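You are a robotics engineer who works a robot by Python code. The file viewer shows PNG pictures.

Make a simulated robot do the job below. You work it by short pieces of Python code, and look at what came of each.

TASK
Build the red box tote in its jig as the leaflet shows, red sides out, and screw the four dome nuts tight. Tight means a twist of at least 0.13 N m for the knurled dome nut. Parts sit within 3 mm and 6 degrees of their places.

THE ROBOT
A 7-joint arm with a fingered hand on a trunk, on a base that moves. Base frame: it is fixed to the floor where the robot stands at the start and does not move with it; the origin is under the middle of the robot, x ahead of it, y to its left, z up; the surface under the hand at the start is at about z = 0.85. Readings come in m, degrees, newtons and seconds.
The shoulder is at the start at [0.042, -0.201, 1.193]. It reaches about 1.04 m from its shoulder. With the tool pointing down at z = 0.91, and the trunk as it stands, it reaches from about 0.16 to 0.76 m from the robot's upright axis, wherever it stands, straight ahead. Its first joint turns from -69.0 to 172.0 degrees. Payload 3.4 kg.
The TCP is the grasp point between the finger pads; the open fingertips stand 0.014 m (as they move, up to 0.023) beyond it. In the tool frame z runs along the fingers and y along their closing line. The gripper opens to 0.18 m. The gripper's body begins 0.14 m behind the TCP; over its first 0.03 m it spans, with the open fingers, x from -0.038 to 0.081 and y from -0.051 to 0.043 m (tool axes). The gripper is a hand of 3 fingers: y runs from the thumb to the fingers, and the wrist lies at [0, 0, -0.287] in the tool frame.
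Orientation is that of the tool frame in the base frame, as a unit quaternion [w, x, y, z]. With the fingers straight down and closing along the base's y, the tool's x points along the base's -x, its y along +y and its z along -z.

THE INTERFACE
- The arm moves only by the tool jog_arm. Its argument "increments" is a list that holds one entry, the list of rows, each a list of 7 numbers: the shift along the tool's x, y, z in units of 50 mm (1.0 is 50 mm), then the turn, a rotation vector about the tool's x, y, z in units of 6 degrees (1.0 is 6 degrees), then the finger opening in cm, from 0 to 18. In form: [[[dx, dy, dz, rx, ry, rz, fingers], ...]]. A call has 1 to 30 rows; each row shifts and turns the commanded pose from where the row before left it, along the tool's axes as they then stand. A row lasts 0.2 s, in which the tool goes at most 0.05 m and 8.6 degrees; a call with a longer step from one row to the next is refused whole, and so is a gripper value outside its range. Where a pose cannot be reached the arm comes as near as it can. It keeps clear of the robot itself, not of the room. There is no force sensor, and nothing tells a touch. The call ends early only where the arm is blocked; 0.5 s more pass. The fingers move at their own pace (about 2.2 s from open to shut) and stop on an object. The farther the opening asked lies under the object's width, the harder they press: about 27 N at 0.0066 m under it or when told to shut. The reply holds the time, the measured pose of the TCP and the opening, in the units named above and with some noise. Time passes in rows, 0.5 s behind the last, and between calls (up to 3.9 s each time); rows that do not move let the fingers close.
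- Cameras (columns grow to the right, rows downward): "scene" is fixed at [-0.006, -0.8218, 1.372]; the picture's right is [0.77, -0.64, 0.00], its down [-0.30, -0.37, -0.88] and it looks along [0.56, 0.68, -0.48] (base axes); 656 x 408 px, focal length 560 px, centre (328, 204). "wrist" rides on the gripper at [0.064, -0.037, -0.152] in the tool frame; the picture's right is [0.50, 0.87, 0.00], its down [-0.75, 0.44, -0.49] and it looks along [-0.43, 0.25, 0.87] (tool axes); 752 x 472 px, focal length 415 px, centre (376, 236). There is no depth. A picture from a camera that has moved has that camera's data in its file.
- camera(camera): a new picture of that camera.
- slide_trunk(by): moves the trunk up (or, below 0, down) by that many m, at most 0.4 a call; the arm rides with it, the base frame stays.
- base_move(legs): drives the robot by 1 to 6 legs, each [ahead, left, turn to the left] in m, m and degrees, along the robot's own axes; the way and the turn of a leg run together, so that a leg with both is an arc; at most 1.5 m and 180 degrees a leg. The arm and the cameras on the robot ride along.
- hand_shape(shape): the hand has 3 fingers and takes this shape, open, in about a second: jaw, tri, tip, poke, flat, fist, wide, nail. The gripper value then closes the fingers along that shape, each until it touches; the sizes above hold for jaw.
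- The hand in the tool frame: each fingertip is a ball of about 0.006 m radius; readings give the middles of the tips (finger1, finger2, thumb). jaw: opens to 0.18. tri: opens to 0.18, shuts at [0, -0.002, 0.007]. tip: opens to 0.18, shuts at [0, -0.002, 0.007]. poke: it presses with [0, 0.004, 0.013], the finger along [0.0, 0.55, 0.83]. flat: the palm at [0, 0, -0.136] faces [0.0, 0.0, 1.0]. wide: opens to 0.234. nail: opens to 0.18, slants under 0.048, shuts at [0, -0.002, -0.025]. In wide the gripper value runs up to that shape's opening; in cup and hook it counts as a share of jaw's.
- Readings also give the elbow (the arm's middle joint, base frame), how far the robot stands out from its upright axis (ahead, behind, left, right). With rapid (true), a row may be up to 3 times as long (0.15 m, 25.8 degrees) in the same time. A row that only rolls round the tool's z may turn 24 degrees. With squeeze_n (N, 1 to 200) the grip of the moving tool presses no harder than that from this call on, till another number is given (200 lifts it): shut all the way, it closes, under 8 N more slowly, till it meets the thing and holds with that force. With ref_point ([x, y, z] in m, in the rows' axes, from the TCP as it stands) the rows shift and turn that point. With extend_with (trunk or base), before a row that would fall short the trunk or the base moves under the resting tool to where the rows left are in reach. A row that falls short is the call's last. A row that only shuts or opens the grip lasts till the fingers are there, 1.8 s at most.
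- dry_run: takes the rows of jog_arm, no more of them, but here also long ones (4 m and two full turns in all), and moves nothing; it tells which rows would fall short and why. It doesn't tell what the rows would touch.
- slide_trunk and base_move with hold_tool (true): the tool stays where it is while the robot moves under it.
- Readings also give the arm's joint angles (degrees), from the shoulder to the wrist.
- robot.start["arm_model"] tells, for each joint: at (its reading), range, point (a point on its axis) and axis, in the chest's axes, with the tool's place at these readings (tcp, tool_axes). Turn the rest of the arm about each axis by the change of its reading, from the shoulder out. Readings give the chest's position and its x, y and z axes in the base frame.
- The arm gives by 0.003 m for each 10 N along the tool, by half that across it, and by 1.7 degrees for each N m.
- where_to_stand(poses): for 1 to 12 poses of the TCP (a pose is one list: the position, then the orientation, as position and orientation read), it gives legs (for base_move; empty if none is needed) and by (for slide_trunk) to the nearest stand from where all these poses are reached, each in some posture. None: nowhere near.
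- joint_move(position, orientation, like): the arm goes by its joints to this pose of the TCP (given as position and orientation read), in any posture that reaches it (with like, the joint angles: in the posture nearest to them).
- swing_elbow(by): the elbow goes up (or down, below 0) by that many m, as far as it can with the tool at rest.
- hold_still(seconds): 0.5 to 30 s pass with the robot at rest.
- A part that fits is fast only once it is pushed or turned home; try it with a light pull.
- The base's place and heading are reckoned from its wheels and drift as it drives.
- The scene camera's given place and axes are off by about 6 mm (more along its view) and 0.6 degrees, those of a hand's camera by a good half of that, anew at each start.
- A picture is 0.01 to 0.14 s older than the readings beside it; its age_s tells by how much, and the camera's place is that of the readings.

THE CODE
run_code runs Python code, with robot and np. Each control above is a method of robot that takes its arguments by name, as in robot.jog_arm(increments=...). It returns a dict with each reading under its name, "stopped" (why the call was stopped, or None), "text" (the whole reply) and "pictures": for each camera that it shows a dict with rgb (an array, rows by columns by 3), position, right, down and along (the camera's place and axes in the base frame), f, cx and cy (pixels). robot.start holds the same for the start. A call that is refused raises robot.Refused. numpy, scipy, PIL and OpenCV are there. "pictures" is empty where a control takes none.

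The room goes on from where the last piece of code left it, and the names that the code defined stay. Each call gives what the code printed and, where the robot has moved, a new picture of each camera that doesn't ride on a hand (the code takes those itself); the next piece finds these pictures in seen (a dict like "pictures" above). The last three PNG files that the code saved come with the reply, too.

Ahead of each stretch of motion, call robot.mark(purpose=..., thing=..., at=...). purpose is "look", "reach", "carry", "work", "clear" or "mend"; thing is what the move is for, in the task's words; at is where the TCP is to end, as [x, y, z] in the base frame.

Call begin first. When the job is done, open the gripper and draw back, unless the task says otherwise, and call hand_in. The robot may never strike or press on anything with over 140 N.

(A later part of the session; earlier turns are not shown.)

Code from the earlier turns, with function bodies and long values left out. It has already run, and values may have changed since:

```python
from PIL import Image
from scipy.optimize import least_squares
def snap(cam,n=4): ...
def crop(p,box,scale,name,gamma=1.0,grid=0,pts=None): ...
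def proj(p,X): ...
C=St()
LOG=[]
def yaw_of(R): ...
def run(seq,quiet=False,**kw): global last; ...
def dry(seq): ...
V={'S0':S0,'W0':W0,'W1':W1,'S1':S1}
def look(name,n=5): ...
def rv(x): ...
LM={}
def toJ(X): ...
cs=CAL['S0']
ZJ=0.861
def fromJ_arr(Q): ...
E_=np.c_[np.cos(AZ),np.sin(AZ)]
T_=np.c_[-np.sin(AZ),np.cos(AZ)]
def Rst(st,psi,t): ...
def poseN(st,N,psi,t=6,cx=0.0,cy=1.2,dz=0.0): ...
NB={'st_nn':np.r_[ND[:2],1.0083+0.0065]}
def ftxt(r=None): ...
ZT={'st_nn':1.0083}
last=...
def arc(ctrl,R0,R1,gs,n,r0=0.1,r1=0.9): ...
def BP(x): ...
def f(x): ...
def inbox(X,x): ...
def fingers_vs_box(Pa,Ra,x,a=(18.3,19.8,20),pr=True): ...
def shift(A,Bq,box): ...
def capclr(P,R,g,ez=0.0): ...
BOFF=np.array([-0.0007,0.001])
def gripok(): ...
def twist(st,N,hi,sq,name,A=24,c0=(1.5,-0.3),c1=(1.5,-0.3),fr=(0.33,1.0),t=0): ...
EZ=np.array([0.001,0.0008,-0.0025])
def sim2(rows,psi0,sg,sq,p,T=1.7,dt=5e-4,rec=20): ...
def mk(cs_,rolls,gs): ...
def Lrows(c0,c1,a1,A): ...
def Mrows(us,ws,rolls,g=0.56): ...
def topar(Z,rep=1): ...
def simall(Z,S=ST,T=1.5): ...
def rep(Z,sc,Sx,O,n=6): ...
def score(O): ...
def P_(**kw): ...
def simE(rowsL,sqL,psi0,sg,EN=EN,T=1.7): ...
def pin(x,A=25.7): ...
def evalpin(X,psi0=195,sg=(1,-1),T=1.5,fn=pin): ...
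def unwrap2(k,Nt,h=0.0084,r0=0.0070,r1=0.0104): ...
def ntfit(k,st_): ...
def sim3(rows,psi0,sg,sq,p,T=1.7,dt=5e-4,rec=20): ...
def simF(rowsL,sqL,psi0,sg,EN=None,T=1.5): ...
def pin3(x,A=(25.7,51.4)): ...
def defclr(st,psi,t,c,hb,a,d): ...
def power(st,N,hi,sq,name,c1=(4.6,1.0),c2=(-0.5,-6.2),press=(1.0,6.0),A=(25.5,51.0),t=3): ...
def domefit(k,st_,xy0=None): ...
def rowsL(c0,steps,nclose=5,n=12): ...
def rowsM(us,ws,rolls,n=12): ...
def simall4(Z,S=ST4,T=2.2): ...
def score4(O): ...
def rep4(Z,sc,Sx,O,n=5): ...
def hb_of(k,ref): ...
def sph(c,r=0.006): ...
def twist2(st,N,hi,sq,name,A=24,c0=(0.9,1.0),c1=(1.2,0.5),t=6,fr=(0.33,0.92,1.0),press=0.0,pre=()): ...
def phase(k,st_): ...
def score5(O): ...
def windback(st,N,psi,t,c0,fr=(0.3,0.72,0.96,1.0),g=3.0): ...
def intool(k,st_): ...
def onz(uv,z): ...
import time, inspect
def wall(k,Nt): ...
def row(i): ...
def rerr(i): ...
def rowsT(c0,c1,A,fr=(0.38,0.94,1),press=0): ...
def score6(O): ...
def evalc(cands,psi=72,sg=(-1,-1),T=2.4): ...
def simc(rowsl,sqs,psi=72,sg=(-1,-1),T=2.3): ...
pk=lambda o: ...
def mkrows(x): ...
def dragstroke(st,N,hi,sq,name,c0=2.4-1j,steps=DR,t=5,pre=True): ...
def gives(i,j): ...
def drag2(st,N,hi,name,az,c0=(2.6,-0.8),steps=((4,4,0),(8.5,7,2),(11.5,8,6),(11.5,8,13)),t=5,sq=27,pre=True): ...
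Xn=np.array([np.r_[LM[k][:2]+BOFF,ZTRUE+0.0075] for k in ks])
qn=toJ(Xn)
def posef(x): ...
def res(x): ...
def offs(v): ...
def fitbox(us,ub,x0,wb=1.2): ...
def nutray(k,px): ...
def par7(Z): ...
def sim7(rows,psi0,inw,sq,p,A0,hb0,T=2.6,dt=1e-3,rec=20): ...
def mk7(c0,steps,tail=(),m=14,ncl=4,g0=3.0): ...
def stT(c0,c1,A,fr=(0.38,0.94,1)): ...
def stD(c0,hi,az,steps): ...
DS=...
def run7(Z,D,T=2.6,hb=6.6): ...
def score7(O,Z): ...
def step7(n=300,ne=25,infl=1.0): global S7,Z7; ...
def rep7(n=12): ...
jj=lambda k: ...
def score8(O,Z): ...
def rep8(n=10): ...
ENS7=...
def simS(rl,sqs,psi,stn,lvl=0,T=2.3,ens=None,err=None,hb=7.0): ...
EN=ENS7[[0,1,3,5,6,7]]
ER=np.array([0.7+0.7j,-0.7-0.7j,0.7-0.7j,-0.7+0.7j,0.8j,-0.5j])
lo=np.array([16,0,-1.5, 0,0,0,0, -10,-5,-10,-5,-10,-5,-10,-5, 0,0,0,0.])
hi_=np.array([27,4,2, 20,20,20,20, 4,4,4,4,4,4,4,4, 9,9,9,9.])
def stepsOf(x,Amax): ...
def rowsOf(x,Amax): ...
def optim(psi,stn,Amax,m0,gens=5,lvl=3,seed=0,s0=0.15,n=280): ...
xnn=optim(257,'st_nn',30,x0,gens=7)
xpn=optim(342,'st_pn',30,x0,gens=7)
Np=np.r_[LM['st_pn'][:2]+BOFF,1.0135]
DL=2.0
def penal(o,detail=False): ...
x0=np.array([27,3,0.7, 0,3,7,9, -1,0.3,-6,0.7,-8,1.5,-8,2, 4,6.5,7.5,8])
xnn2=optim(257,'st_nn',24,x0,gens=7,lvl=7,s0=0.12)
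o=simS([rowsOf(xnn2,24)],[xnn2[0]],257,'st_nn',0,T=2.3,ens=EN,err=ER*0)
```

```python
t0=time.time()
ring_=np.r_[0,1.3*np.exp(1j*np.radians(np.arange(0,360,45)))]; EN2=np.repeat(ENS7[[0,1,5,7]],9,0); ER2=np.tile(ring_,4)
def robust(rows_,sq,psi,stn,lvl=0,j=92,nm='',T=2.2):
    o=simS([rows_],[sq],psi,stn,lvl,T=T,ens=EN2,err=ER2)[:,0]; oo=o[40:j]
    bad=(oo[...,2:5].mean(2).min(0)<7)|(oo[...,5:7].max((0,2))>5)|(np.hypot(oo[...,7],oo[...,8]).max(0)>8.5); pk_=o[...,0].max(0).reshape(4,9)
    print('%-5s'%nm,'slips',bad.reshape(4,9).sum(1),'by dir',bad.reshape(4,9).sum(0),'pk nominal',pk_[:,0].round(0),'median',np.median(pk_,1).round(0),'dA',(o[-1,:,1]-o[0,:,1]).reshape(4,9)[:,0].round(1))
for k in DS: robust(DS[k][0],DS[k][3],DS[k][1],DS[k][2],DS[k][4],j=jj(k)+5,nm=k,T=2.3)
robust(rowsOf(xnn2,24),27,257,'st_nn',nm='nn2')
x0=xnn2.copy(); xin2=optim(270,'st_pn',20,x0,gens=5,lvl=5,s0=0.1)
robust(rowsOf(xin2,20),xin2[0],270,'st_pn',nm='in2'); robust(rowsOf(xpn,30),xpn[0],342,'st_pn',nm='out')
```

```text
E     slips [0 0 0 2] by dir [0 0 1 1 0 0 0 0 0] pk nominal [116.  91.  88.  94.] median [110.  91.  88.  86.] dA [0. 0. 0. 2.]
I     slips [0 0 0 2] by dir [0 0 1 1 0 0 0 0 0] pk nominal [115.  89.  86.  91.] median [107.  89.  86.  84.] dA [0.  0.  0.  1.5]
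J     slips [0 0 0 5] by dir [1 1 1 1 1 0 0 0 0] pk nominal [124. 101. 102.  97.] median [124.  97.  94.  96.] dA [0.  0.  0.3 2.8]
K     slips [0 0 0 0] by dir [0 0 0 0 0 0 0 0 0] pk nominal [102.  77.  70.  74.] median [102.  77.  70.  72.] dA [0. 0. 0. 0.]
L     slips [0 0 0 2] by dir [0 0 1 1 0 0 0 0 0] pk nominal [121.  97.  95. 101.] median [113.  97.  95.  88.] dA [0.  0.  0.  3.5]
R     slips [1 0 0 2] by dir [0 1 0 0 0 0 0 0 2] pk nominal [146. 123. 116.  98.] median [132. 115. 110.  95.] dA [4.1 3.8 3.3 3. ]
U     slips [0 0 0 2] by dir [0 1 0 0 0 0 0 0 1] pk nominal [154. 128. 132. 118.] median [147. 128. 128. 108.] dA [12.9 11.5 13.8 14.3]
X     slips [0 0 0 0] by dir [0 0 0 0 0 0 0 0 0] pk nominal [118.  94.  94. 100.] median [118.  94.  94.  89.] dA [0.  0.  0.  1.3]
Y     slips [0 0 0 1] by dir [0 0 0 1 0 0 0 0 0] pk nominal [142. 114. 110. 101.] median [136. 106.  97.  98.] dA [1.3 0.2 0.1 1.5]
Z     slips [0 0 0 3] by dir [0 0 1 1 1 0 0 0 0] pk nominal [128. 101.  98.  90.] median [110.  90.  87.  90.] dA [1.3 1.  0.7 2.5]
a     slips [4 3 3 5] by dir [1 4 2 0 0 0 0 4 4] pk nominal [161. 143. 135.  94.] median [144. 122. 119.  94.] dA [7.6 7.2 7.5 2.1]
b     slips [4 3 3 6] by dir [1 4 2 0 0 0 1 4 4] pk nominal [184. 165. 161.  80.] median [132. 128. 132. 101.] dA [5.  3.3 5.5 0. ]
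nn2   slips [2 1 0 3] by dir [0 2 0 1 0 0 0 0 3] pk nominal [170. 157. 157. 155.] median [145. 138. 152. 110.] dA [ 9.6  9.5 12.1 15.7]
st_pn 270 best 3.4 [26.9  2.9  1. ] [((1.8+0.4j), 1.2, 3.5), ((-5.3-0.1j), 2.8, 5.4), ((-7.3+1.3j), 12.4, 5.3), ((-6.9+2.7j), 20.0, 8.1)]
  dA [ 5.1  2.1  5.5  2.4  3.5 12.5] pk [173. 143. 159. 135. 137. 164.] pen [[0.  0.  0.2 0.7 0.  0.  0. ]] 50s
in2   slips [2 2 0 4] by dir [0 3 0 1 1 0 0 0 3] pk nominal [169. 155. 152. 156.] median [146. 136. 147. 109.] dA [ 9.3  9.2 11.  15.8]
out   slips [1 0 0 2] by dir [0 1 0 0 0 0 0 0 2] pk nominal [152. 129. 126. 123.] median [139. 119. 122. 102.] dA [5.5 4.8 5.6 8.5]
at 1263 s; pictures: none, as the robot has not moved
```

```python
t0=time.time(); NCL=2
EN=ENS7[[0,0,1,1,5,5,7,7,7,7]]; ER=np.array([1,-1j,0.7-0.7j,-0.7+0.7j,1j,-1,1,-1j,-0.7+0.7j,0.5+0.8j])*0.95
def rowsOf(x,Amax): s=stepsOf(x,Amax); return mk7(x[1]+1j*x[2],s,[s[-1],(0.5,s[-1][1],1,3.0),(1,s[-1][1],0,3.0)],ncl=NCL,m=12)
def penal(o,detail=False):
    oo=o[20:72]; P=lambda v:np.clip(v,0,4).mean(1)
    T_=[P(-oo[...,5:7].min((0,3))-5.0)*2,P(oo[...,7].max(0)-6)*2,P(np.abs(oo[...,8]).max(0)-2.5)*2,P(oo[15:,...,5:7].max((0,3))-2.3)*3,P(oo[...,10:12].max((0,3))-3.5)*0.7,P(-oo[...,10:12].min((0,3))-1.0)*2,P(4.8-oo[...,14].min(0))*3]
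    return np.array(T_).T if detail else sum(T_)
def optim(psi,stn,Amax,m0,gens=5,lvl=3,seed=0,s0=0.15,n=200):
    rng=np.random.default_rng(seed); m_=(m0-lo)/(hi_-lo); s_=np.full(len(lo),s0); p=par7(EN)
    for gen in range(gens):
        U=np.clip(m_+s_*rng.standard_normal((n,len(lo))),0,1); U[0]=m_; X=lo+(hi_-lo)*U; o=simS([rowsOf(x,Amax) for x in X],X[:,0],psi,stn,lvl,T=1.55,ens=EN,err=ER); dA=o[-1,...,1]-o[0,...,1]; pen=penal(o)
        ex_=(o[...,0].max(0)-8)/p['sig']-p['A0']-lvl; dA2=np.clip(np.where(dA>0.3,dA,np.minimum(ex_,0.3)),-3,9)
        val=0.8*dA2.mean(1)+0.2*dA2.min(1)-pen; e_=np.argsort(-val)[:22]; m_=U[e_].mean(0); s_=0.85*U[e_].std(0)+0.22*s_
    xm=lo+(hi_-lo)*m_; o=simS([rowsOf(xm,Amax)],[xm[0]],psi,stn,lvl,T=1.6,ens=EN,err=ER)
    print(stn,psi,'best %.1f'%val[e_[0]],xm[:3].round(1),[(complex(np.round(c,1)),round(float(A),1),round(float(p_),1)) for c,A,p_ in stepsOf(xm,Amax)]); print('  dA',(o[-1,0,:,1]-o[0,0,:,1]).round(1),'pk',o[:,0,:,0].max(0).round(0),'pen',penal(o,True).round(1),'%.0fs'%(time.time()-t0)); return xm
def robust(rows_,sq,psi,stn,lvl=0,j=72,nm='',T=1.8):
    o=simS([rows_],[sq],psi,stn,lvl,T=T,ens=EN2,err=ER2)[:,0]; oo=o[20:j]
    bad=(oo[...,2:5].mean(2).min(0)<7)|(oo[...,5:7].max((0,2))>5)|(np.hypot(oo[...,7],oo[...,8]).max(0)>8.5); pk_=o[...,0].max(0).reshape(4,9)
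    print('%-5s'%nm,'slips',bad.reshape(4,9).sum(1),'by dir',bad.reshape(4,9).sum(0),'pk nominal',pk_[:,0].round(0),'median',np.median(pk_,1).round(0),'dA',(o[-1,:,1]-o[0,:,1]).reshape(4,9)[:,0].round(1))
xin3=optim(270,'st_pn',20,xin2,gens=8,lvl=4,s0=0.1); robust(rowsOf(xin3,20),xin3[0],270,'st_pn',nm='in3'); robust(rowsOf(xin3,20),xin3[0],257,'st_nn',nm='in3@nn'); robust(rowsOf(xnn2,24),27,257,'st_nn',nm='nn2')
```

```text
st_pn 270 best 4.4 [27.   2.7  0.6] [((2.3+0j), 1.5, 2.6), ((-4.4-0.9j), 2.3, 4.8), ((-6.7+0.7j), 12.1, 4.2), ((-6.8+2.2j), 20.0, 8.1)]
  dA [ 5.7  6.5  5.2  1.1  4.   1.9 12.  11.9  3.8 10.1] pk [172. 175. 155. 131. 138. 128. 157. 156. 120. 148.] pen [[0.  0.  0.  0.3 0.  0.  0. ]] 44s
in3   slips [2 1 0 2] by dir [0 2 0 0 0 0 0 0 3] pk nominal [163. 148. 147. 146.] median [145. 137. 143. 125.] dA [ 8.   7.9  9.9 13.6]
in3@nn slips [2 1 0 2] by dir [0 2 0 0 0 0 0 0 3] pk nominal [162. 148. 148. 146.] median [144. 140. 144. 124.] dA [ 7.8  8.  10.3 13.5]
nn2   slips [2 1 0 3] by dir [0 2 0 1 0 0 0 0 3] pk nominal [170. 155. 155. 151.] median [144. 137. 150. 107.] dA [ 9.4  9.2 11.8 14.6]
at 1263 s; pictures: none, as the robot has not moved
```

```python
print(NB, ZT)
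st='st_np'; N=np.r_[NB[st][:2],1.0068+0.0066]; TT=7
for psi in (86,88,90):
    P,R=poseN(st,N,psi,TT,2.4,0.8); print(psi,capclr(P+EZ,R,3.0),capclr(P+EZ,R,2.6),capclr(P+EZ,R,1.1))
Pe,Re=poseN(st,N,88,TT,2.4,0.8)
P0=C.P.copy(); seq=arc([P0,P0+[-0.005,0.006,0.045],Pe+[0.002,0.012,0.055],Pe+[0,0.002,0.022],Pe],C.R,Re,2.8,12)
seq=[(P,R,g) for (P,R,_),g in zip(seq,[0.5,0.5,1.2,2.2]+[2.8]*8)]
for P,R,g in seq: print(P.round(4),round(yaw_of(R)%360),g,capclr(P+EZ,R,g))
dry(seq)
steps=stepsOf(xin3,20)
for ps in (270,268,266): robust(rowsOf(xin3,20),27,ps,'st_pn',nm=str(ps))
```

```text
{'st_nn': array([ 0.4138, -0.1237,  1.0145]), 'st_pn': array([ 0.4938, -0.1372,  1.0117]), 'st_np': array([0.4478, 0.0657, 1.0134]), 'st_pp': array([0.5271, 0.0514, 1.0138])} {'st_nn': 1.0083, 'st_pn': np.float64(1.0060034852799893), 'st_np': 1.0072, 'st_pp': np.float64(1.0065148751607509)}
86 [ 0.6  4.   3.9 72.6] [ 1.2  2.   4.1 72.6] [ 0.9 -5.4  5.  72.6]
88 [-0.1  4.1  2.8 73.5] [ 1.2  2.1  3.  73.5] [ 0.9 -5.4  3.9 73.5]
90 [-0.7  4.1  1.7 74.4] [ 0.7  2.1  1.8 74.4] [ 1.  -5.4  2.7 74.4]
[0.5264 0.0834 1.0221] 64 0.5 [14.6 12.4 42.1 76.1]
[0.5222 0.0842 1.0315] 65 0.5 [21.1 15.3 45.2 85.5]
[0.5138 0.0845 1.0416] 67 1.2 [28. 20. 44. 94.]
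[0.5014 0.0838 1.0503] 70 2.2 [ 34.7  25.9  32.2 101.1]
[0.4868 0.0821 1.0554] 73 2.8 [ 39.4  29.1  22.  105.9]
[0.4726 0.0796 1.056 ] 76 2.8 [ 35.7  23.8  15.8 107.5]
[0.4613 0.0766 1.0521] 79 2.8 [ 28.9  18.6  11.7 105.4]
[0.4539 0.0738 1.0452] 82 2.8 [20.6 13.2  8.8 97.6]
[0.45   0.0716 1.0371] 85 2.8 [12.3  8.2  6.4 89.5]
[0.4486 0.07   1.0296] 87 2.8 [ 6.3  4.7  4.4 82.3]
[0.4482 0.0692 1.0238] 88 2.8 [ 2.5  3.3  3.2 77. ]
[0.4482 0.0688 1.0202] 88 2.8 [ 0.5  3.1  2.9 73.5]
12 rows: every row is in reach
fingertips at the last pose, as now bent (base frame): [[0.446, 0.062, 1.012], [0.445, 0.077, 1.011], [0.459, 0.069, 1.012]]
270   slips [2 1 0 2] by dir [0 2 0 0 0 0 0 0 3] pk nominal [163. 148. 147. 146.] median [145. 137. 143. 125.] dA [ 8.   7.9  9.9 13.6]
268   slips [2 1 0 2] by dir [0 2 0 0 0 0 0 0 3] pk nominal [163. 148. 147. 146.] median [145. 137. 144. 125.] dA [ 8.   7.9 10.1 13.6]
266   slips [2 1 0 2] by dir [0 2 0 0 0 0 0 0 3] pk nominal [163. 148. 148. 146.] median [145. 137. 144. 125.] dA [ 7.9  7.9 10.2 13.7]
at 1263 s; pictures: scene
```

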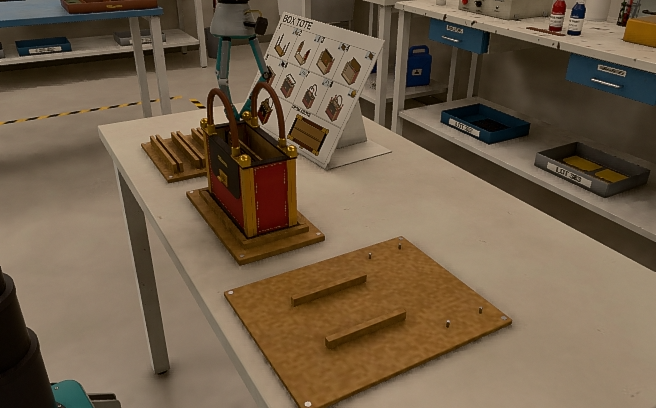

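```python
t0=time.time(); xin4=optim(264,'st_pn',20,xin3,gens=6,lvl=4,s0=0.07); robust(rowsOf(xin4,20),xin4[0],264,'st_pn',nm='in4')
o=simS([rowsOf(xin4,20)],[27],264,'st_pn',2,T=1.8,ens=ENS7[[1,7]],err=np.zeros(2)*1j)
for m in (0,1):
    for j in (25,35,45,50,55,60,65,70,75): print(m,'%.1f'%(j*.02),o[j,0,m].round(1))
Pe,Re=poseN(st,N,84,TT,2.4,0.8)
P0=C.P.copy(); seq=arc([P0,P0+[-0.005,0.006,0.045],Pe+[0.002,0.012,0.055],Pe+[0,0.002,0.022],Pe],C.R,Re,2.8,12)
seq=[(P,R,g) for (P,R,_),g in zip(seq,[0.5,0.5,1.2,2.2]+[2.9]*8)]
print(np.min([capclr(P+EZ,R,g) for P,R,g in seq],0))
robot.mark(purpose='reach',thing='dome nut',at=[float(v) for v in Pe])
run(seq,quiet=True,squeeze_n=27); look('np20',5); print(ftxt()); print(intool('np20',st))
TB0=0; SECT=((250,330),(70,170)); a=phase('np20',st); Image.fromarray(a).save('a.png')
crop(V['np20'],(280,90,480,290),4,'w.png',gamma=0.7); pass
```

```text
st_pn 264 best 4.0 [26.9  2.5  0.3] [((3-0.2j), 1.1, 2.6), ((-4.1-0.9j), 1.7, 4.9), ((-6.2+1.2j), 11.7, 4.0), ((-6+2.9j), 20.0, 8.1)]
  dA [ 5.8  6.5  5.1  0.8  3.8  1.4 11.1 11.5  4.   9.3] pk [172. 175. 155. 130. 137. 126. 153. 154. 121. 144.] pen [[0.  0.  0.  0.4 0.  0.  0. ]] 33s
in4   slips [2 1 0 2] by dir [0 2 0 0 0 0 0 0 3] pk nominal [163. 146. 144. 146.] median [144. 136. 142. 124.] dA [ 7.9  7.6  9.4 13.6]
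0 0.5 [22.6 18.1 13.5  6.9 10.1  1.2  0.3  4.  -0.2  0.1  0.3  0.4 -0.6  2.9  7. ]
0 0.7 [25.7 18.1 13.5  6.8 10.1  1.1  0.2  4.1 -0.3  5.1  0.1  0.2 -0.7  3.1  6.9]
0 0.9 [72.1 18.1 13.   7.1 10.2  1.1  0.8  3.3 -0.6 11.  -0.1  0.6 -1.8 14.9  6.7]
0 1.0 [110.9  18.1  12.6   7.4  10.3   1.    0.9   2.9  -0.8  11.9  -0.2   0.8  -3.2  20.7   6.6]
0 1.1 [124.2  19.8  12.7   7.4  10.1   0.8   0.6   2.9  -0.7  12.3  -0.2   1.1  -4.1  21.9   6.6]
0 1.2 [135.5  21.7  12.9   7.5   9.8   0.6   0.    3.   -0.4  13.7  -0.3   1.3  -4.6  23.5   6.6]
0 1.3 [145.   23.6  13.1   7.6   9.5   0.6  -0.5   3.   -0.1  17.3  -0.4   0.7  -5.1  25.5   6.5]
0 1.4 [136.5  23.7  13.2   7.7   9.4   0.4  -1.1   3.    0.1  20.3  -0.5   0.6  -5.2  23.9   6.2]
0 1.5 [ 7.5 23.7 15.6 12.4 13.2  0.8 -0.7  1.   0.6  6.1 -0.3  0.5 -4.2  8.5  4.3]
1 0.5 [16.1 19.  13.7  7.1 10.   1.5  0.3  4.  -0.   0.1  0.2  0.5 -0.5  2.6  7. ]
1 0.7 [20.9 19.  13.7  7.  10.   1.4  0.3  4.1 -0.1  5.2  0.   0.2 -0.6  3.1  6.8]
1 0.9 [75.6 19.  12.9  7.5 10.2  1.4  0.8  3.2 -0.5 11.1 -0.2  0.6 -1.8 14.5  6.7]
1 1.0 [105.3  21.   12.3   7.9  10.4   1.6   1.3   2.6  -0.6  11.9  -0.3   0.8  -3.   19.5   6.6]
1 1.1 [123.6  25.2  12.2   8.1  10.3   1.9   1.4   2.4  -0.4  12.   -0.3   1.   -3.8  20.3   6.6]
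1 1.2 [136.   28.1  12.4   8.4   9.9   2.    0.9   2.4  -0.1  13.3  -0.5   1.2  -4.2  21.8   6.5]
1 1.3 [145.8  30.5  12.6   8.7   9.4   2.2   0.4   2.3   0.4  17.6  -0.6   0.7  -4.7  23.    6.4]
1 1.4 [138.3  30.6  12.8   8.9   9.2   2.1  -0.2   2.3   0.7  20.4  -0.7   0.6  -4.8  22.2   6.1]
1 1.5 [-5.3 30.6 16.  13.2 13.4  1.4  0.3  0.5  0.9  3.3 -0.3  0.7 -3.8  6.5  3.6]
[ 1.3  3.5  5.1 71.8]
t1265.6 a [20.9 19.9 20.9] d [-0.3  0.7 -0.4] z [6.4 7.1 7.7] gap 30.0
nut in tool [ 1.6 -0.5  7. ] ez -2.0
(array([ 1.6041, -0.5005,  7.0307]), array([0.4492, 0.0664, 1.0064]))
np20 psi 84 [0.4492 0.0664 1.0064] ribs 9.9 0.056 outline 10.9 0.118
at 1266 s; pictures: scene, a.png, w.png
```

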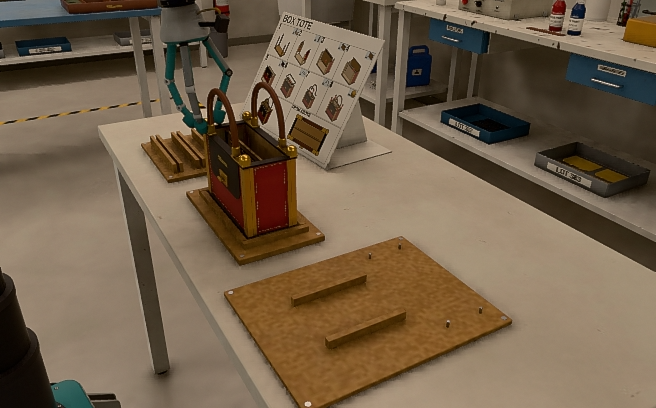

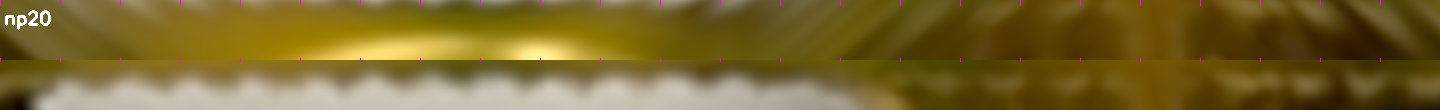

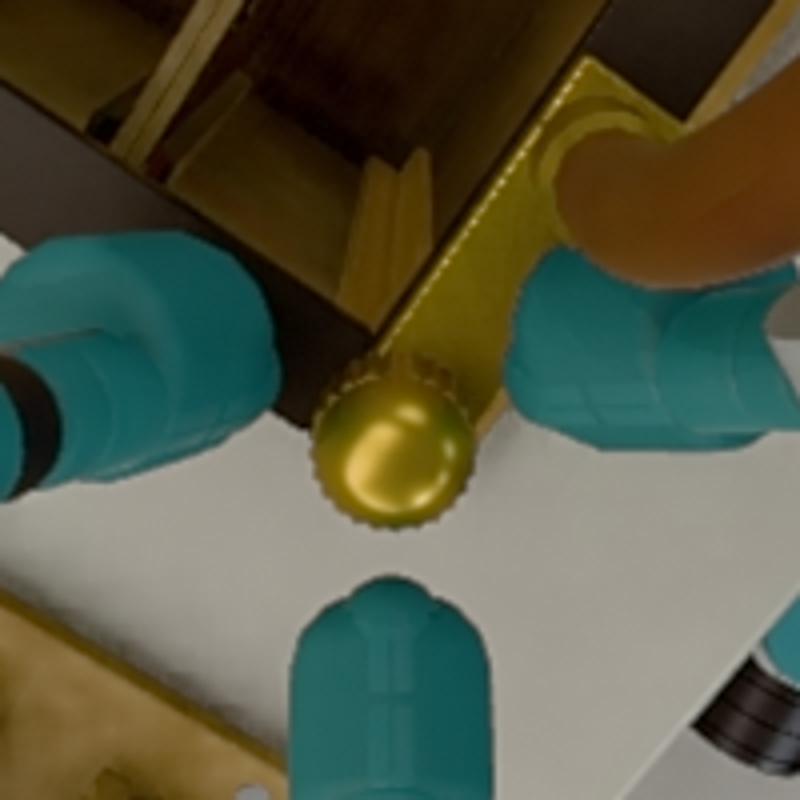

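```python
def quick2(st,N,hi,name,c0,steps,t,sq=27,g0=2.9,pre=True):
    P_=lambda c,A,p,g:poseN(st,N,hi-A,t,c.real,c.imag,dz=-p)+(g,); cl,Al,pl=steps[-1]
    seq=([P_(c0,0,0,g0)] if pre else [])+[P_(c0,0.2,0.15,0),P_(c0,0.4,0.3,0)]+[P_(c,A,p,0) for c,A,p in steps]+[P_(cl,Al+0.6,pl,0),P_(0.5+0.5j,Al+0.6,0.5,g0),P_(1.3+0.3j,Al+0.6,0,g0)]
    robot.mark(purpose='work',thing='dome nut',at=[float(v) for v in seq[-1][0]]); t_=last['clock']
    run(seq,quiet=True,rapid=True,squeeze_n=sq); look(name,5); print(ftxt(),'dt %.1f'%(last['clock']-t_),last['chest position'])
    crop(V[name],(280,90,480,290),4,'w.png',gamma=0.7)
N=np.array([0.4492,0.0664,1.0129]); NB[st]=N.copy()
SIN=[(2.6+0j,1.2,2.6),(-4.2-0.7j,2,4.8),(-6.4+1.2j,12,5.0),(-6.4+2.8j,20,7.8)]
quick2(st,N,84,'np21',2.5+0.4j,SIN,TT)
print(intool('np21',st)); SECT=((230,310),(60,160)); a=phase('np21',st); phase('np20',st); Image.fromarray(np.vstack([wall('np20',domefit('np20',st)[0])[0],a])).save('a.png')
```

```text
t1268.4 a [22.6 21.4 20.9] d [-0.  -0.6 -0.4] z [7.1 6.5 7.7] gap 30.1 dt 2.8 [0.0255, 0.1721, 1.3183]
nut in tool [1.9 1.1 7. ] ez -3.0
(array([1.9402, 1.1006, 6.9511]), array([0.4482, 0.0662, 1.0074]))
np21 psi 64 [0.4482 0.0662 1.0074] ribs 13.1 0.05 outline 10.6 0.092
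np20 psi 84 [0.4492 0.0664 1.0064] ribs 9.1 0.045 outline 10.9 0.12
at 1268 s; pictures: scene, w.png, a.png
```

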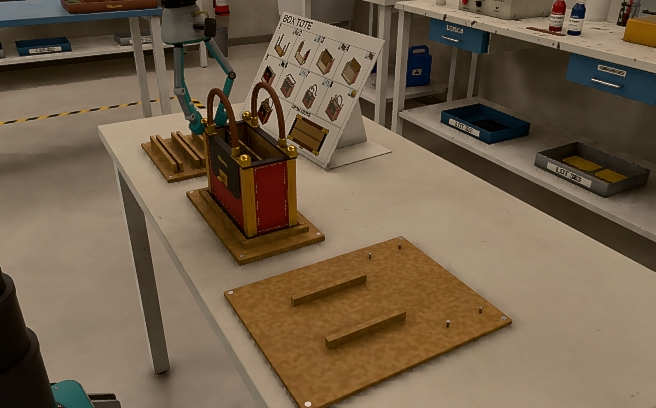

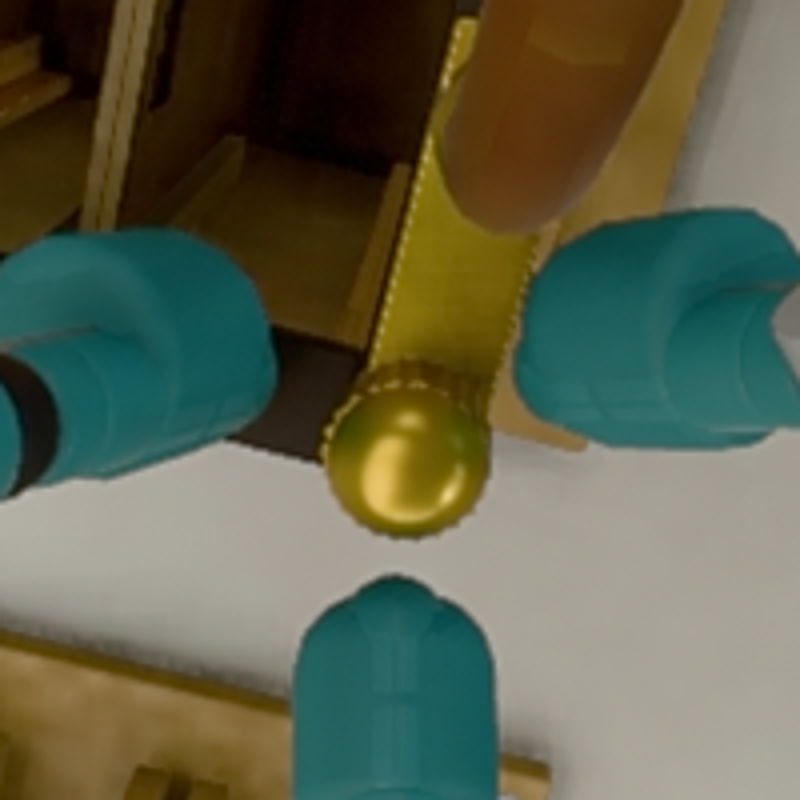

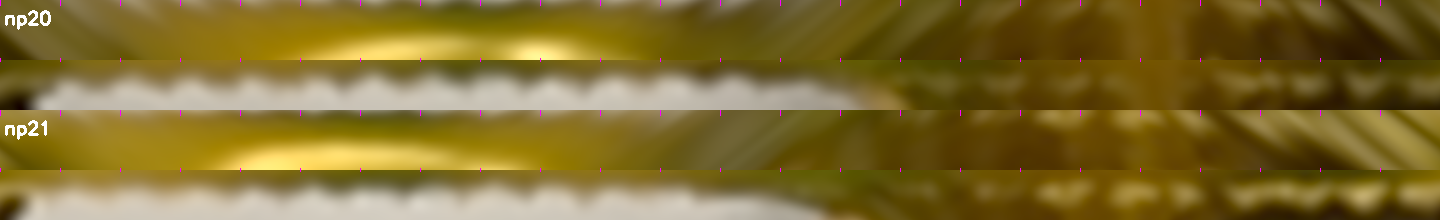

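```python
N=np.array([0.4487,0.0663,1.0133]); NB[st]=N.copy()
windback(st,N,84,TT,(2.3,0.4),fr=(0.35,0.85,1.0),g=2.9); look('np22',5); print(ftxt(),last['chest position']); print(intool('np22',st))
SECT=((250,330),(60,160)); a=phase('np22',st); phase('np20',st); Image.fromarray(np.vstack([wall('np20',domefit('np20',st)[0])[0],a])).save('a.png')
Image.fromarray(np.hstack([crop(V[k],(345,168,415,238),9,'w.png',gamma=0.7) for k in('np20','np22')])).save('w.png')
```

```text
t1269.5 a [21.4 21.4 20.9] d [ 3.6 -0.6 -0.4] z [6.7 6.5 7.7] gap 30.1 [0.0251, 0.1724, 1.3183]
nut in tool [1.8 0.3 7. ] ez -1.4
(array([1.8075, 0.3011, 6.9623]), array([0.4488, 0.0668, 1.0057]))
np22 psi 84 [0.4488 0.0668 1.0057] ribs 9.6 0.043 outline 10.9 0.105
np20 psi 84 [0.4492 0.0664 1.0064] ribs 10.0 0.056 outline 10.8 0.12
at 1270 s; pictures: scene, a.png, w.png
```

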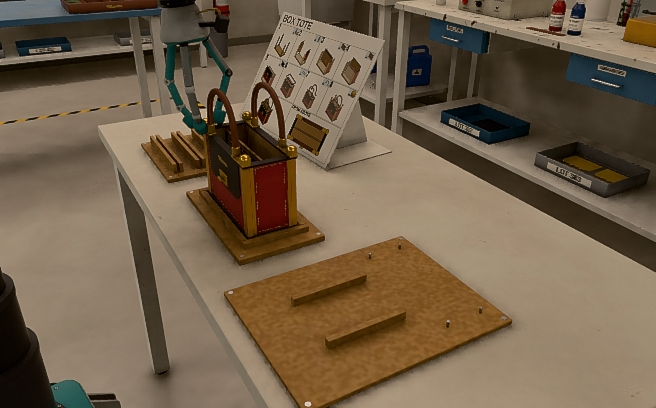

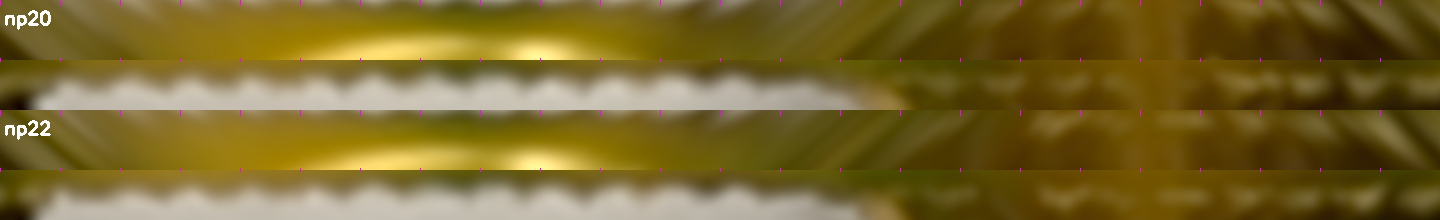

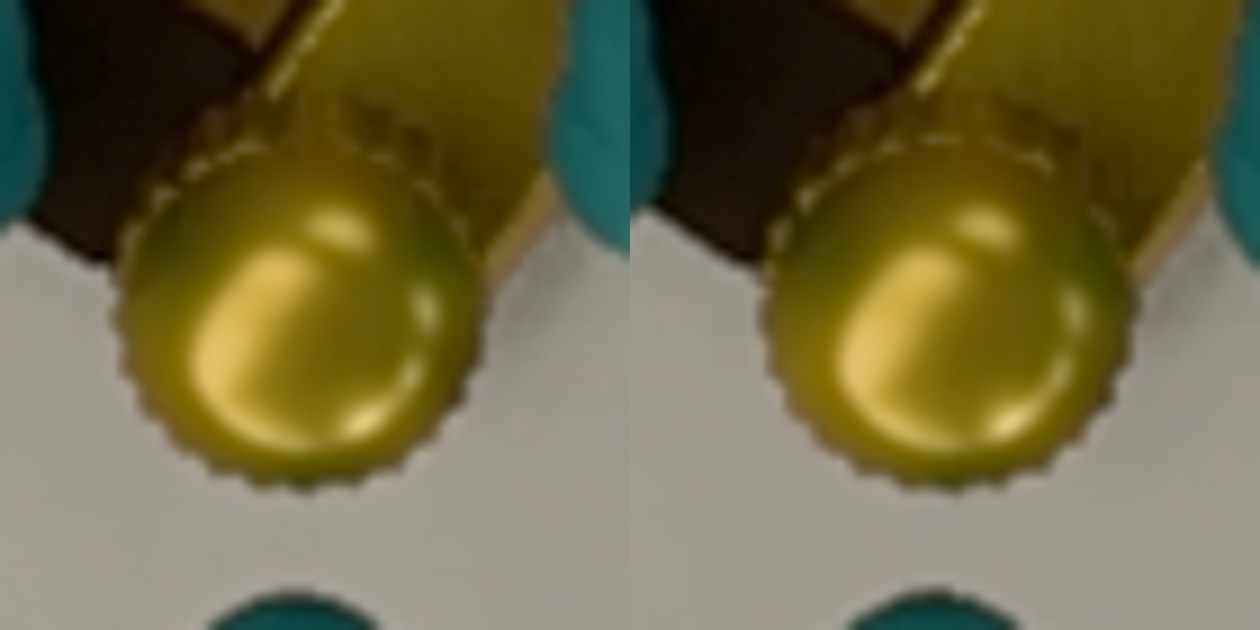

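```python
Image.fromarray(np.vstack([crop(V[k],(330,60,600,240),4,'w.png',gamma=0.65) for k in('np20','np22')])).save('w.png')
print([V[k]['reply'].get('fingertips') for k in('np20','np22')])
S3=snap('scene',4); crop(S3,(160,70,260,160),8,'a.png',gamma=0.7); pass
```

```text
[None, None]
at 1270 s; pictures: w.png, a.png
```

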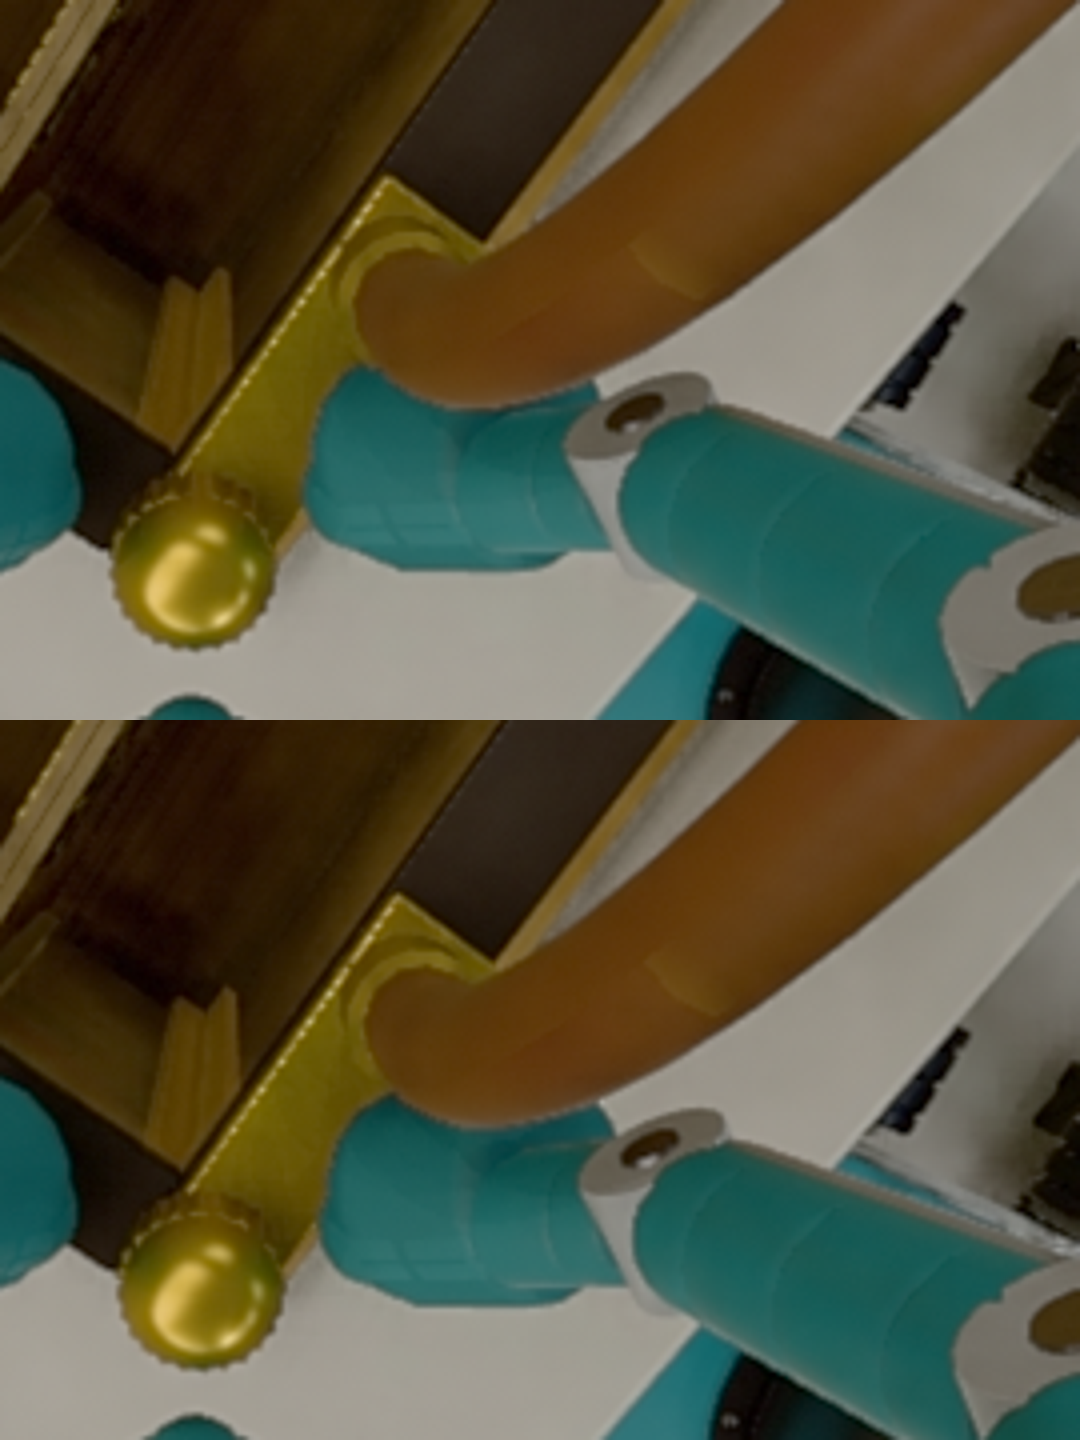

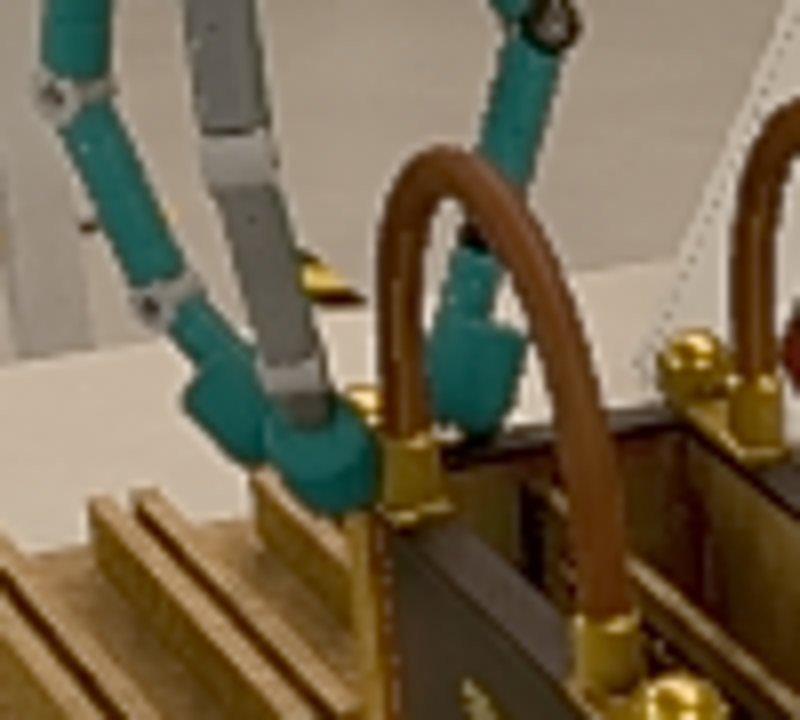

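```python
def peak2(st,N,hi,name,c0,steps,t,sq=27,g0=2.9,pre=True):
    P_=lambda c,A,p,g:poseN(st,N,hi-A,t,c.real,c.imag,dz=-p)+(g,); cl,Al,pl=steps[-1]; ch0=np.array(last['chest position'])
    seq=([P_(c0,0,0,g0)] if pre else [])+[P_(c0,0,0,0)]+[P_(c,A,p,0) for c,A,p in steps]
    robot.mark(purpose='work',thing='dome nut',at=[float(v) for v in seq[-1][0]]); t_=last['clock']
    run(seq,quiet=True,rapid=True,squeeze_n=sq); print(row(len(LOG)-1),'z',(np.array(last['fingertips'])[:,2]*1000).round(1),'dt %.1f'%(last['clock']-t_),'lean',((np.array(last['chest position'])-ch0)*1000).round(1),'give',rerr(len(LOG)-1)[1].round(1))
    ft=np.array(last['fingertips'])*1000; d=(ft[:,:2]*T_).sum(1); a=(ft[:,:2]*E_).sum(1); ok=d.max()<5.5 and d.min()>-8.5 and a.mean()>6.5 and a.min()>1
    if ok: run([P_(0.3+0.5j,Al,0.5,g0),P_(1.3+0.3j,Al,0,g0)],quiet=True); look(name,5); print(ftxt())
    else: print('grip is off: not opening'); look(name,2)
    crop(V[name],(280,90,480,290),4,'w.png',gamma=0.7); return ok
N=np.array([0.4488,0.0668,1.0125]); NB[st]=N.copy()
SIN=[(0.5+0j,1.2,3.2),(-4.4-0.4j,3,5.2),(-6.4+1.3j,12,6.0),(-6.6+2.8j,20,7.5)]
ok=peak2(st,N,83,'np23',2.4+0.3j,SIN,TT)
if ok: print(intool('np23',st)); SECT=((230,310),(60,160)); a=phase('np23',st); Image.fromarray(np.vstack([wall('np21',domefit('np21',st)[0])[0],a])).save('a.png')
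```

```text
464 t1272.2 xy(448,60) psi63 g0.0 a[-3.6 -2.5  9.2] d[5.2 5.5 0.1] sum10.8 c[-21.1 -12.2] R21.4 z [3.5 3.3 6.7] dt 2.7 lean [-1.8 -1.9  2.3] give [ 0.6 -3.9 -3.2]
grip is off: not opening
at 1272 s; pictures: scene, w.png
```

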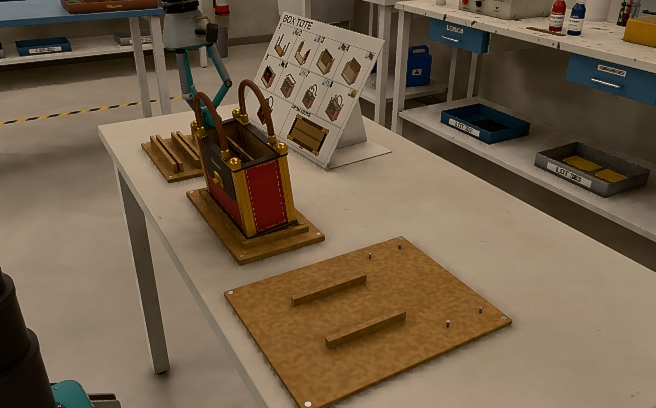

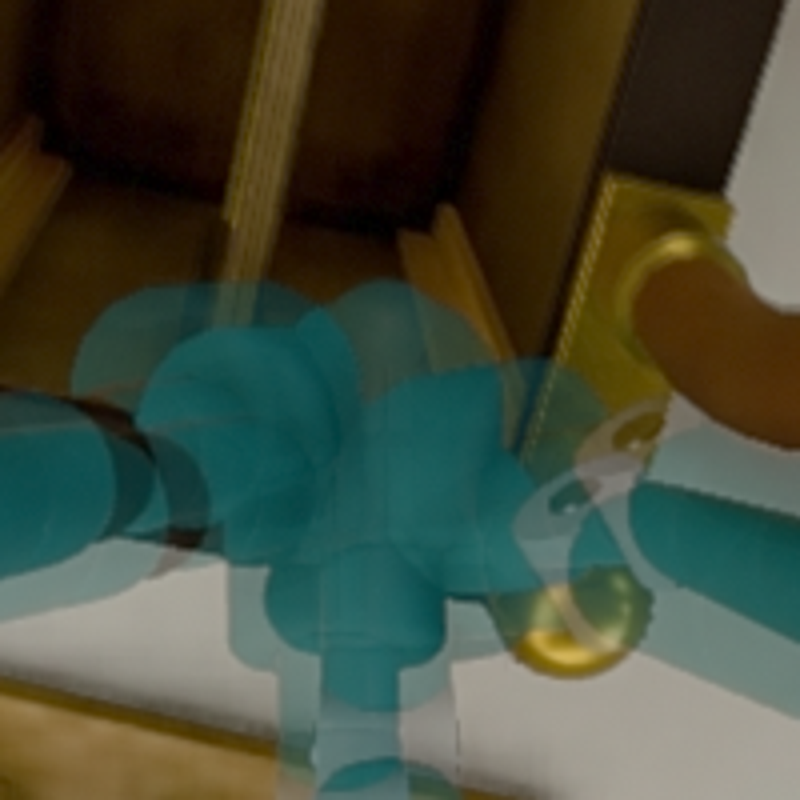

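```python
S3=snap('scene',4); crop(S3,(160,55,330,275),5,'a.png',gamma=0.7,pts=proj(cs,Xn),grid=10)
look('np24',1); Image.fromarray((255*(V['np24']['rgb']/255)**0.7).astype(np.uint8)).save('w.png'); print(C.P, yaw_of(C.R))
```

```text
[0.4478 0.0604 1.0126] 63.17841654949285
at 1275 s; pictures: a.png, w.png
```

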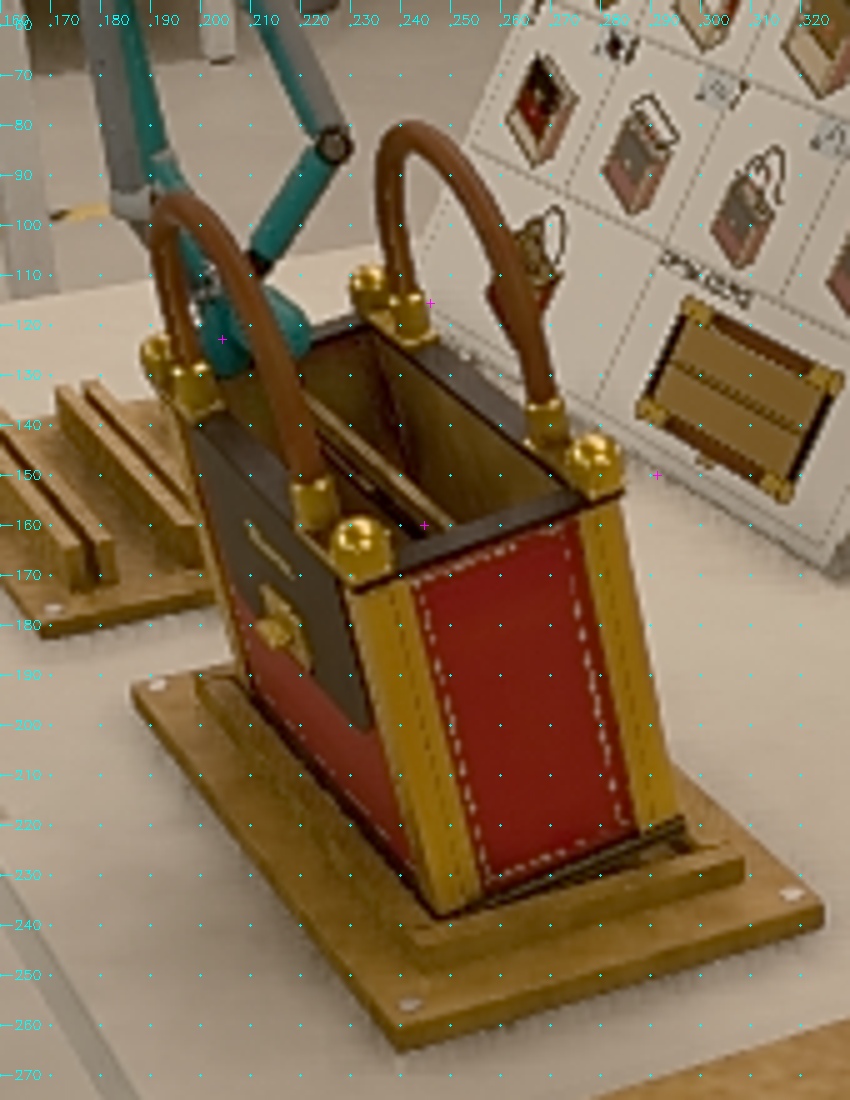

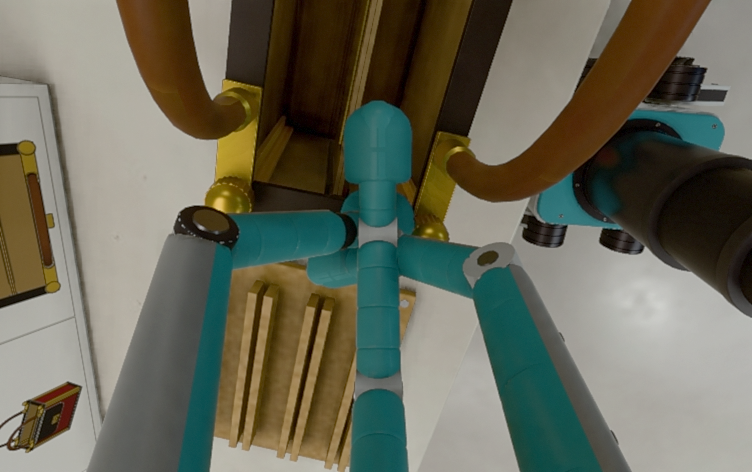

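```python
us=np.array([[232,164.5],[278.8,147.8],[191.5,125.8],[234,112.3]])
def tiltfit(us):
    pv=np.array([-0.0515,0,ZJ]); f=lambda x:fromJ_arr((qn-pv)@rv(np.array([0,x[0],0])).T+pv+[0,x[1],0])
    s=least_squares(lambda x:(proj(cs,f(x))-us).ravel(),[-0.1,0]); print('tilt %.1f'%np.degrees(s.x[0]),s.fun.round(1),((toJ(f(s.x))-qn)*1000).round(1).tolist())
tiltfit(us)
Pl,Rl=C.P.copy(),C.R.copy()
path=[(2.5,0.3,0.5),(8,1,1.5),(14.5,2,2.5),(20.5,3,3.5),(25,3.5,4.5),(27,4,5.5)]
robot.mark(purpose='mend',thing='box tote',at=[float(v) for v in offs(path[-1])])
run([(offs(p),Rl,0) for p in path],quiet=True); look('np25',1); print(ftxt(),last['chest position'])
S3=snap('scene',4); crop(S3,(160,55,330,275),5,'a.png',gamma=0.7,pts=proj(cs,Xn),grid=10)
Image.fromarray((255*(V['np25']['rgb']/255)**0.7).astype(np.uint8)).save('w.png')
```

```text
tilt -9.2 [-0.4  0.2 -0.1 -0.8  1.   0.5  0.1 -0.1] [[-24.3, -5.8, -0.4], [-25.4, -5.8, 12.8], [-24.3, -5.8, -0.4], [-25.4, -5.8, 12.8]]
t1277.3 a [-11.8 -24.3   0.4] d [ 6.4 -1.8  0.4] z [ 2.  -4.4  4.6] gap 0.4 [0.0264, 0.1717, 1.319]
at 1278 s; pictures: scene, a.png, w.png
```

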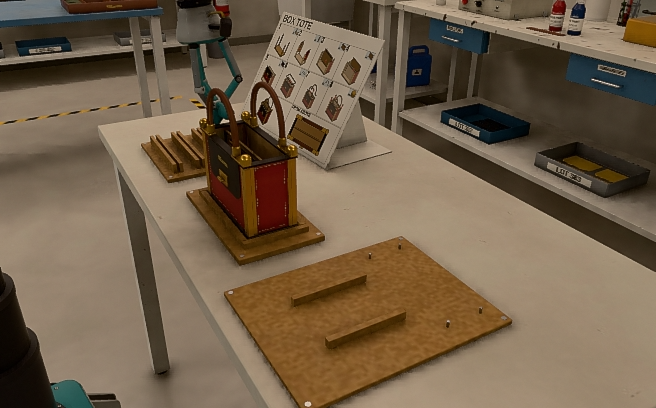

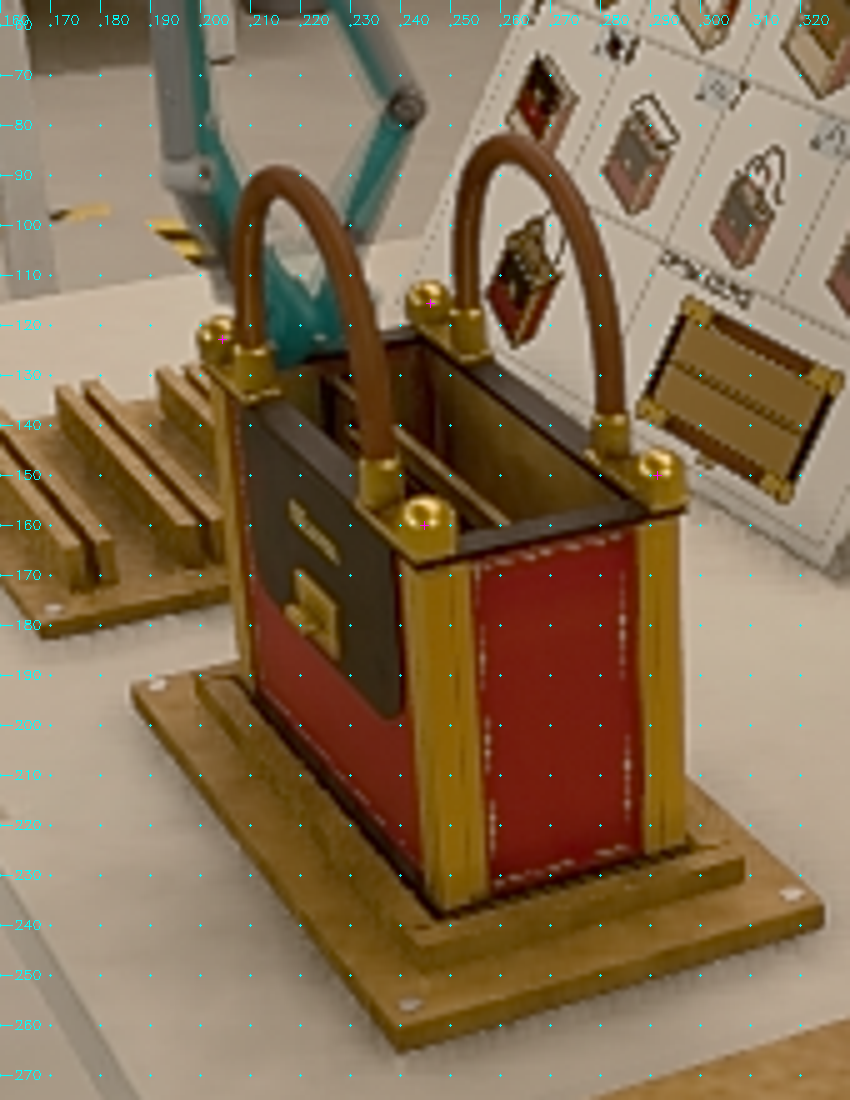

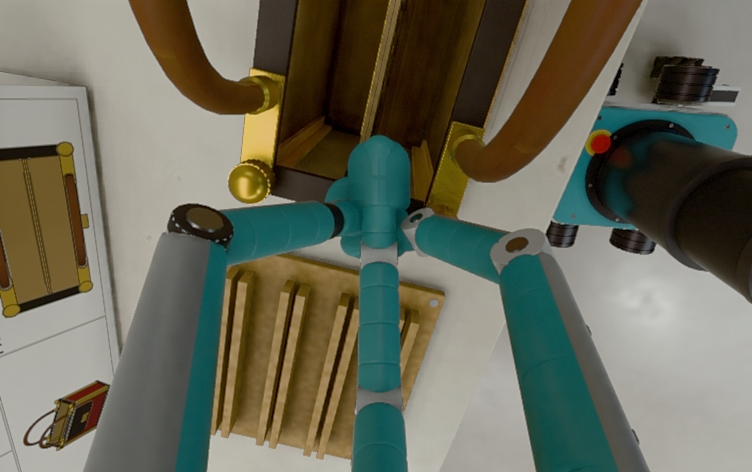

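```python
Pl,Rl=C.P.copy(),C.R.copy()
path=[((1,2,5),0),((2,6,15),0),((2,11,27),0),((1,15,36),0),((0,17,41),1.5),((-1,18,43),2.9)]
for p,g in path: print(capclr(offs(p)+EZ,Rl,g))
robot.mark(purpose='clear',thing='box tote',at=[float(v) for v in offs(path[-1][0])])
run([(offs(p),Rl,g) for p,g in path],quiet=True); look('np26',4); print(ftxt(),last['chest position'])
S3=snap('scene',4); crop(S3,(160,55,330,275),4,'a.png',gamma=0.7,pts=proj(cs,Xn))
Image.fromarray((255*(V['np26']['rgb']/255)**0.7).astype(np.uint8)).save('w.png')
```

```text
[ 5.1  8.3  3.9 71. ]
[15.4 13.3 10.1 81.6]
[27.8 21.2 18.  94.3]
[ 36.8  28.3  24.6 103.8]
[ 40.9  28.7  23.8 109. ]
[ 39.6  27.9  22.3 111.1]
t1279.8 a [20.7 19.4 20.8] d [-0.4  0.7 -0.1] z [7.1 6.6 7.1] gap 30.3 [0.0265, 0.1721, 1.319]
at 1280 s; pictures: scene, a.png, w.png
```

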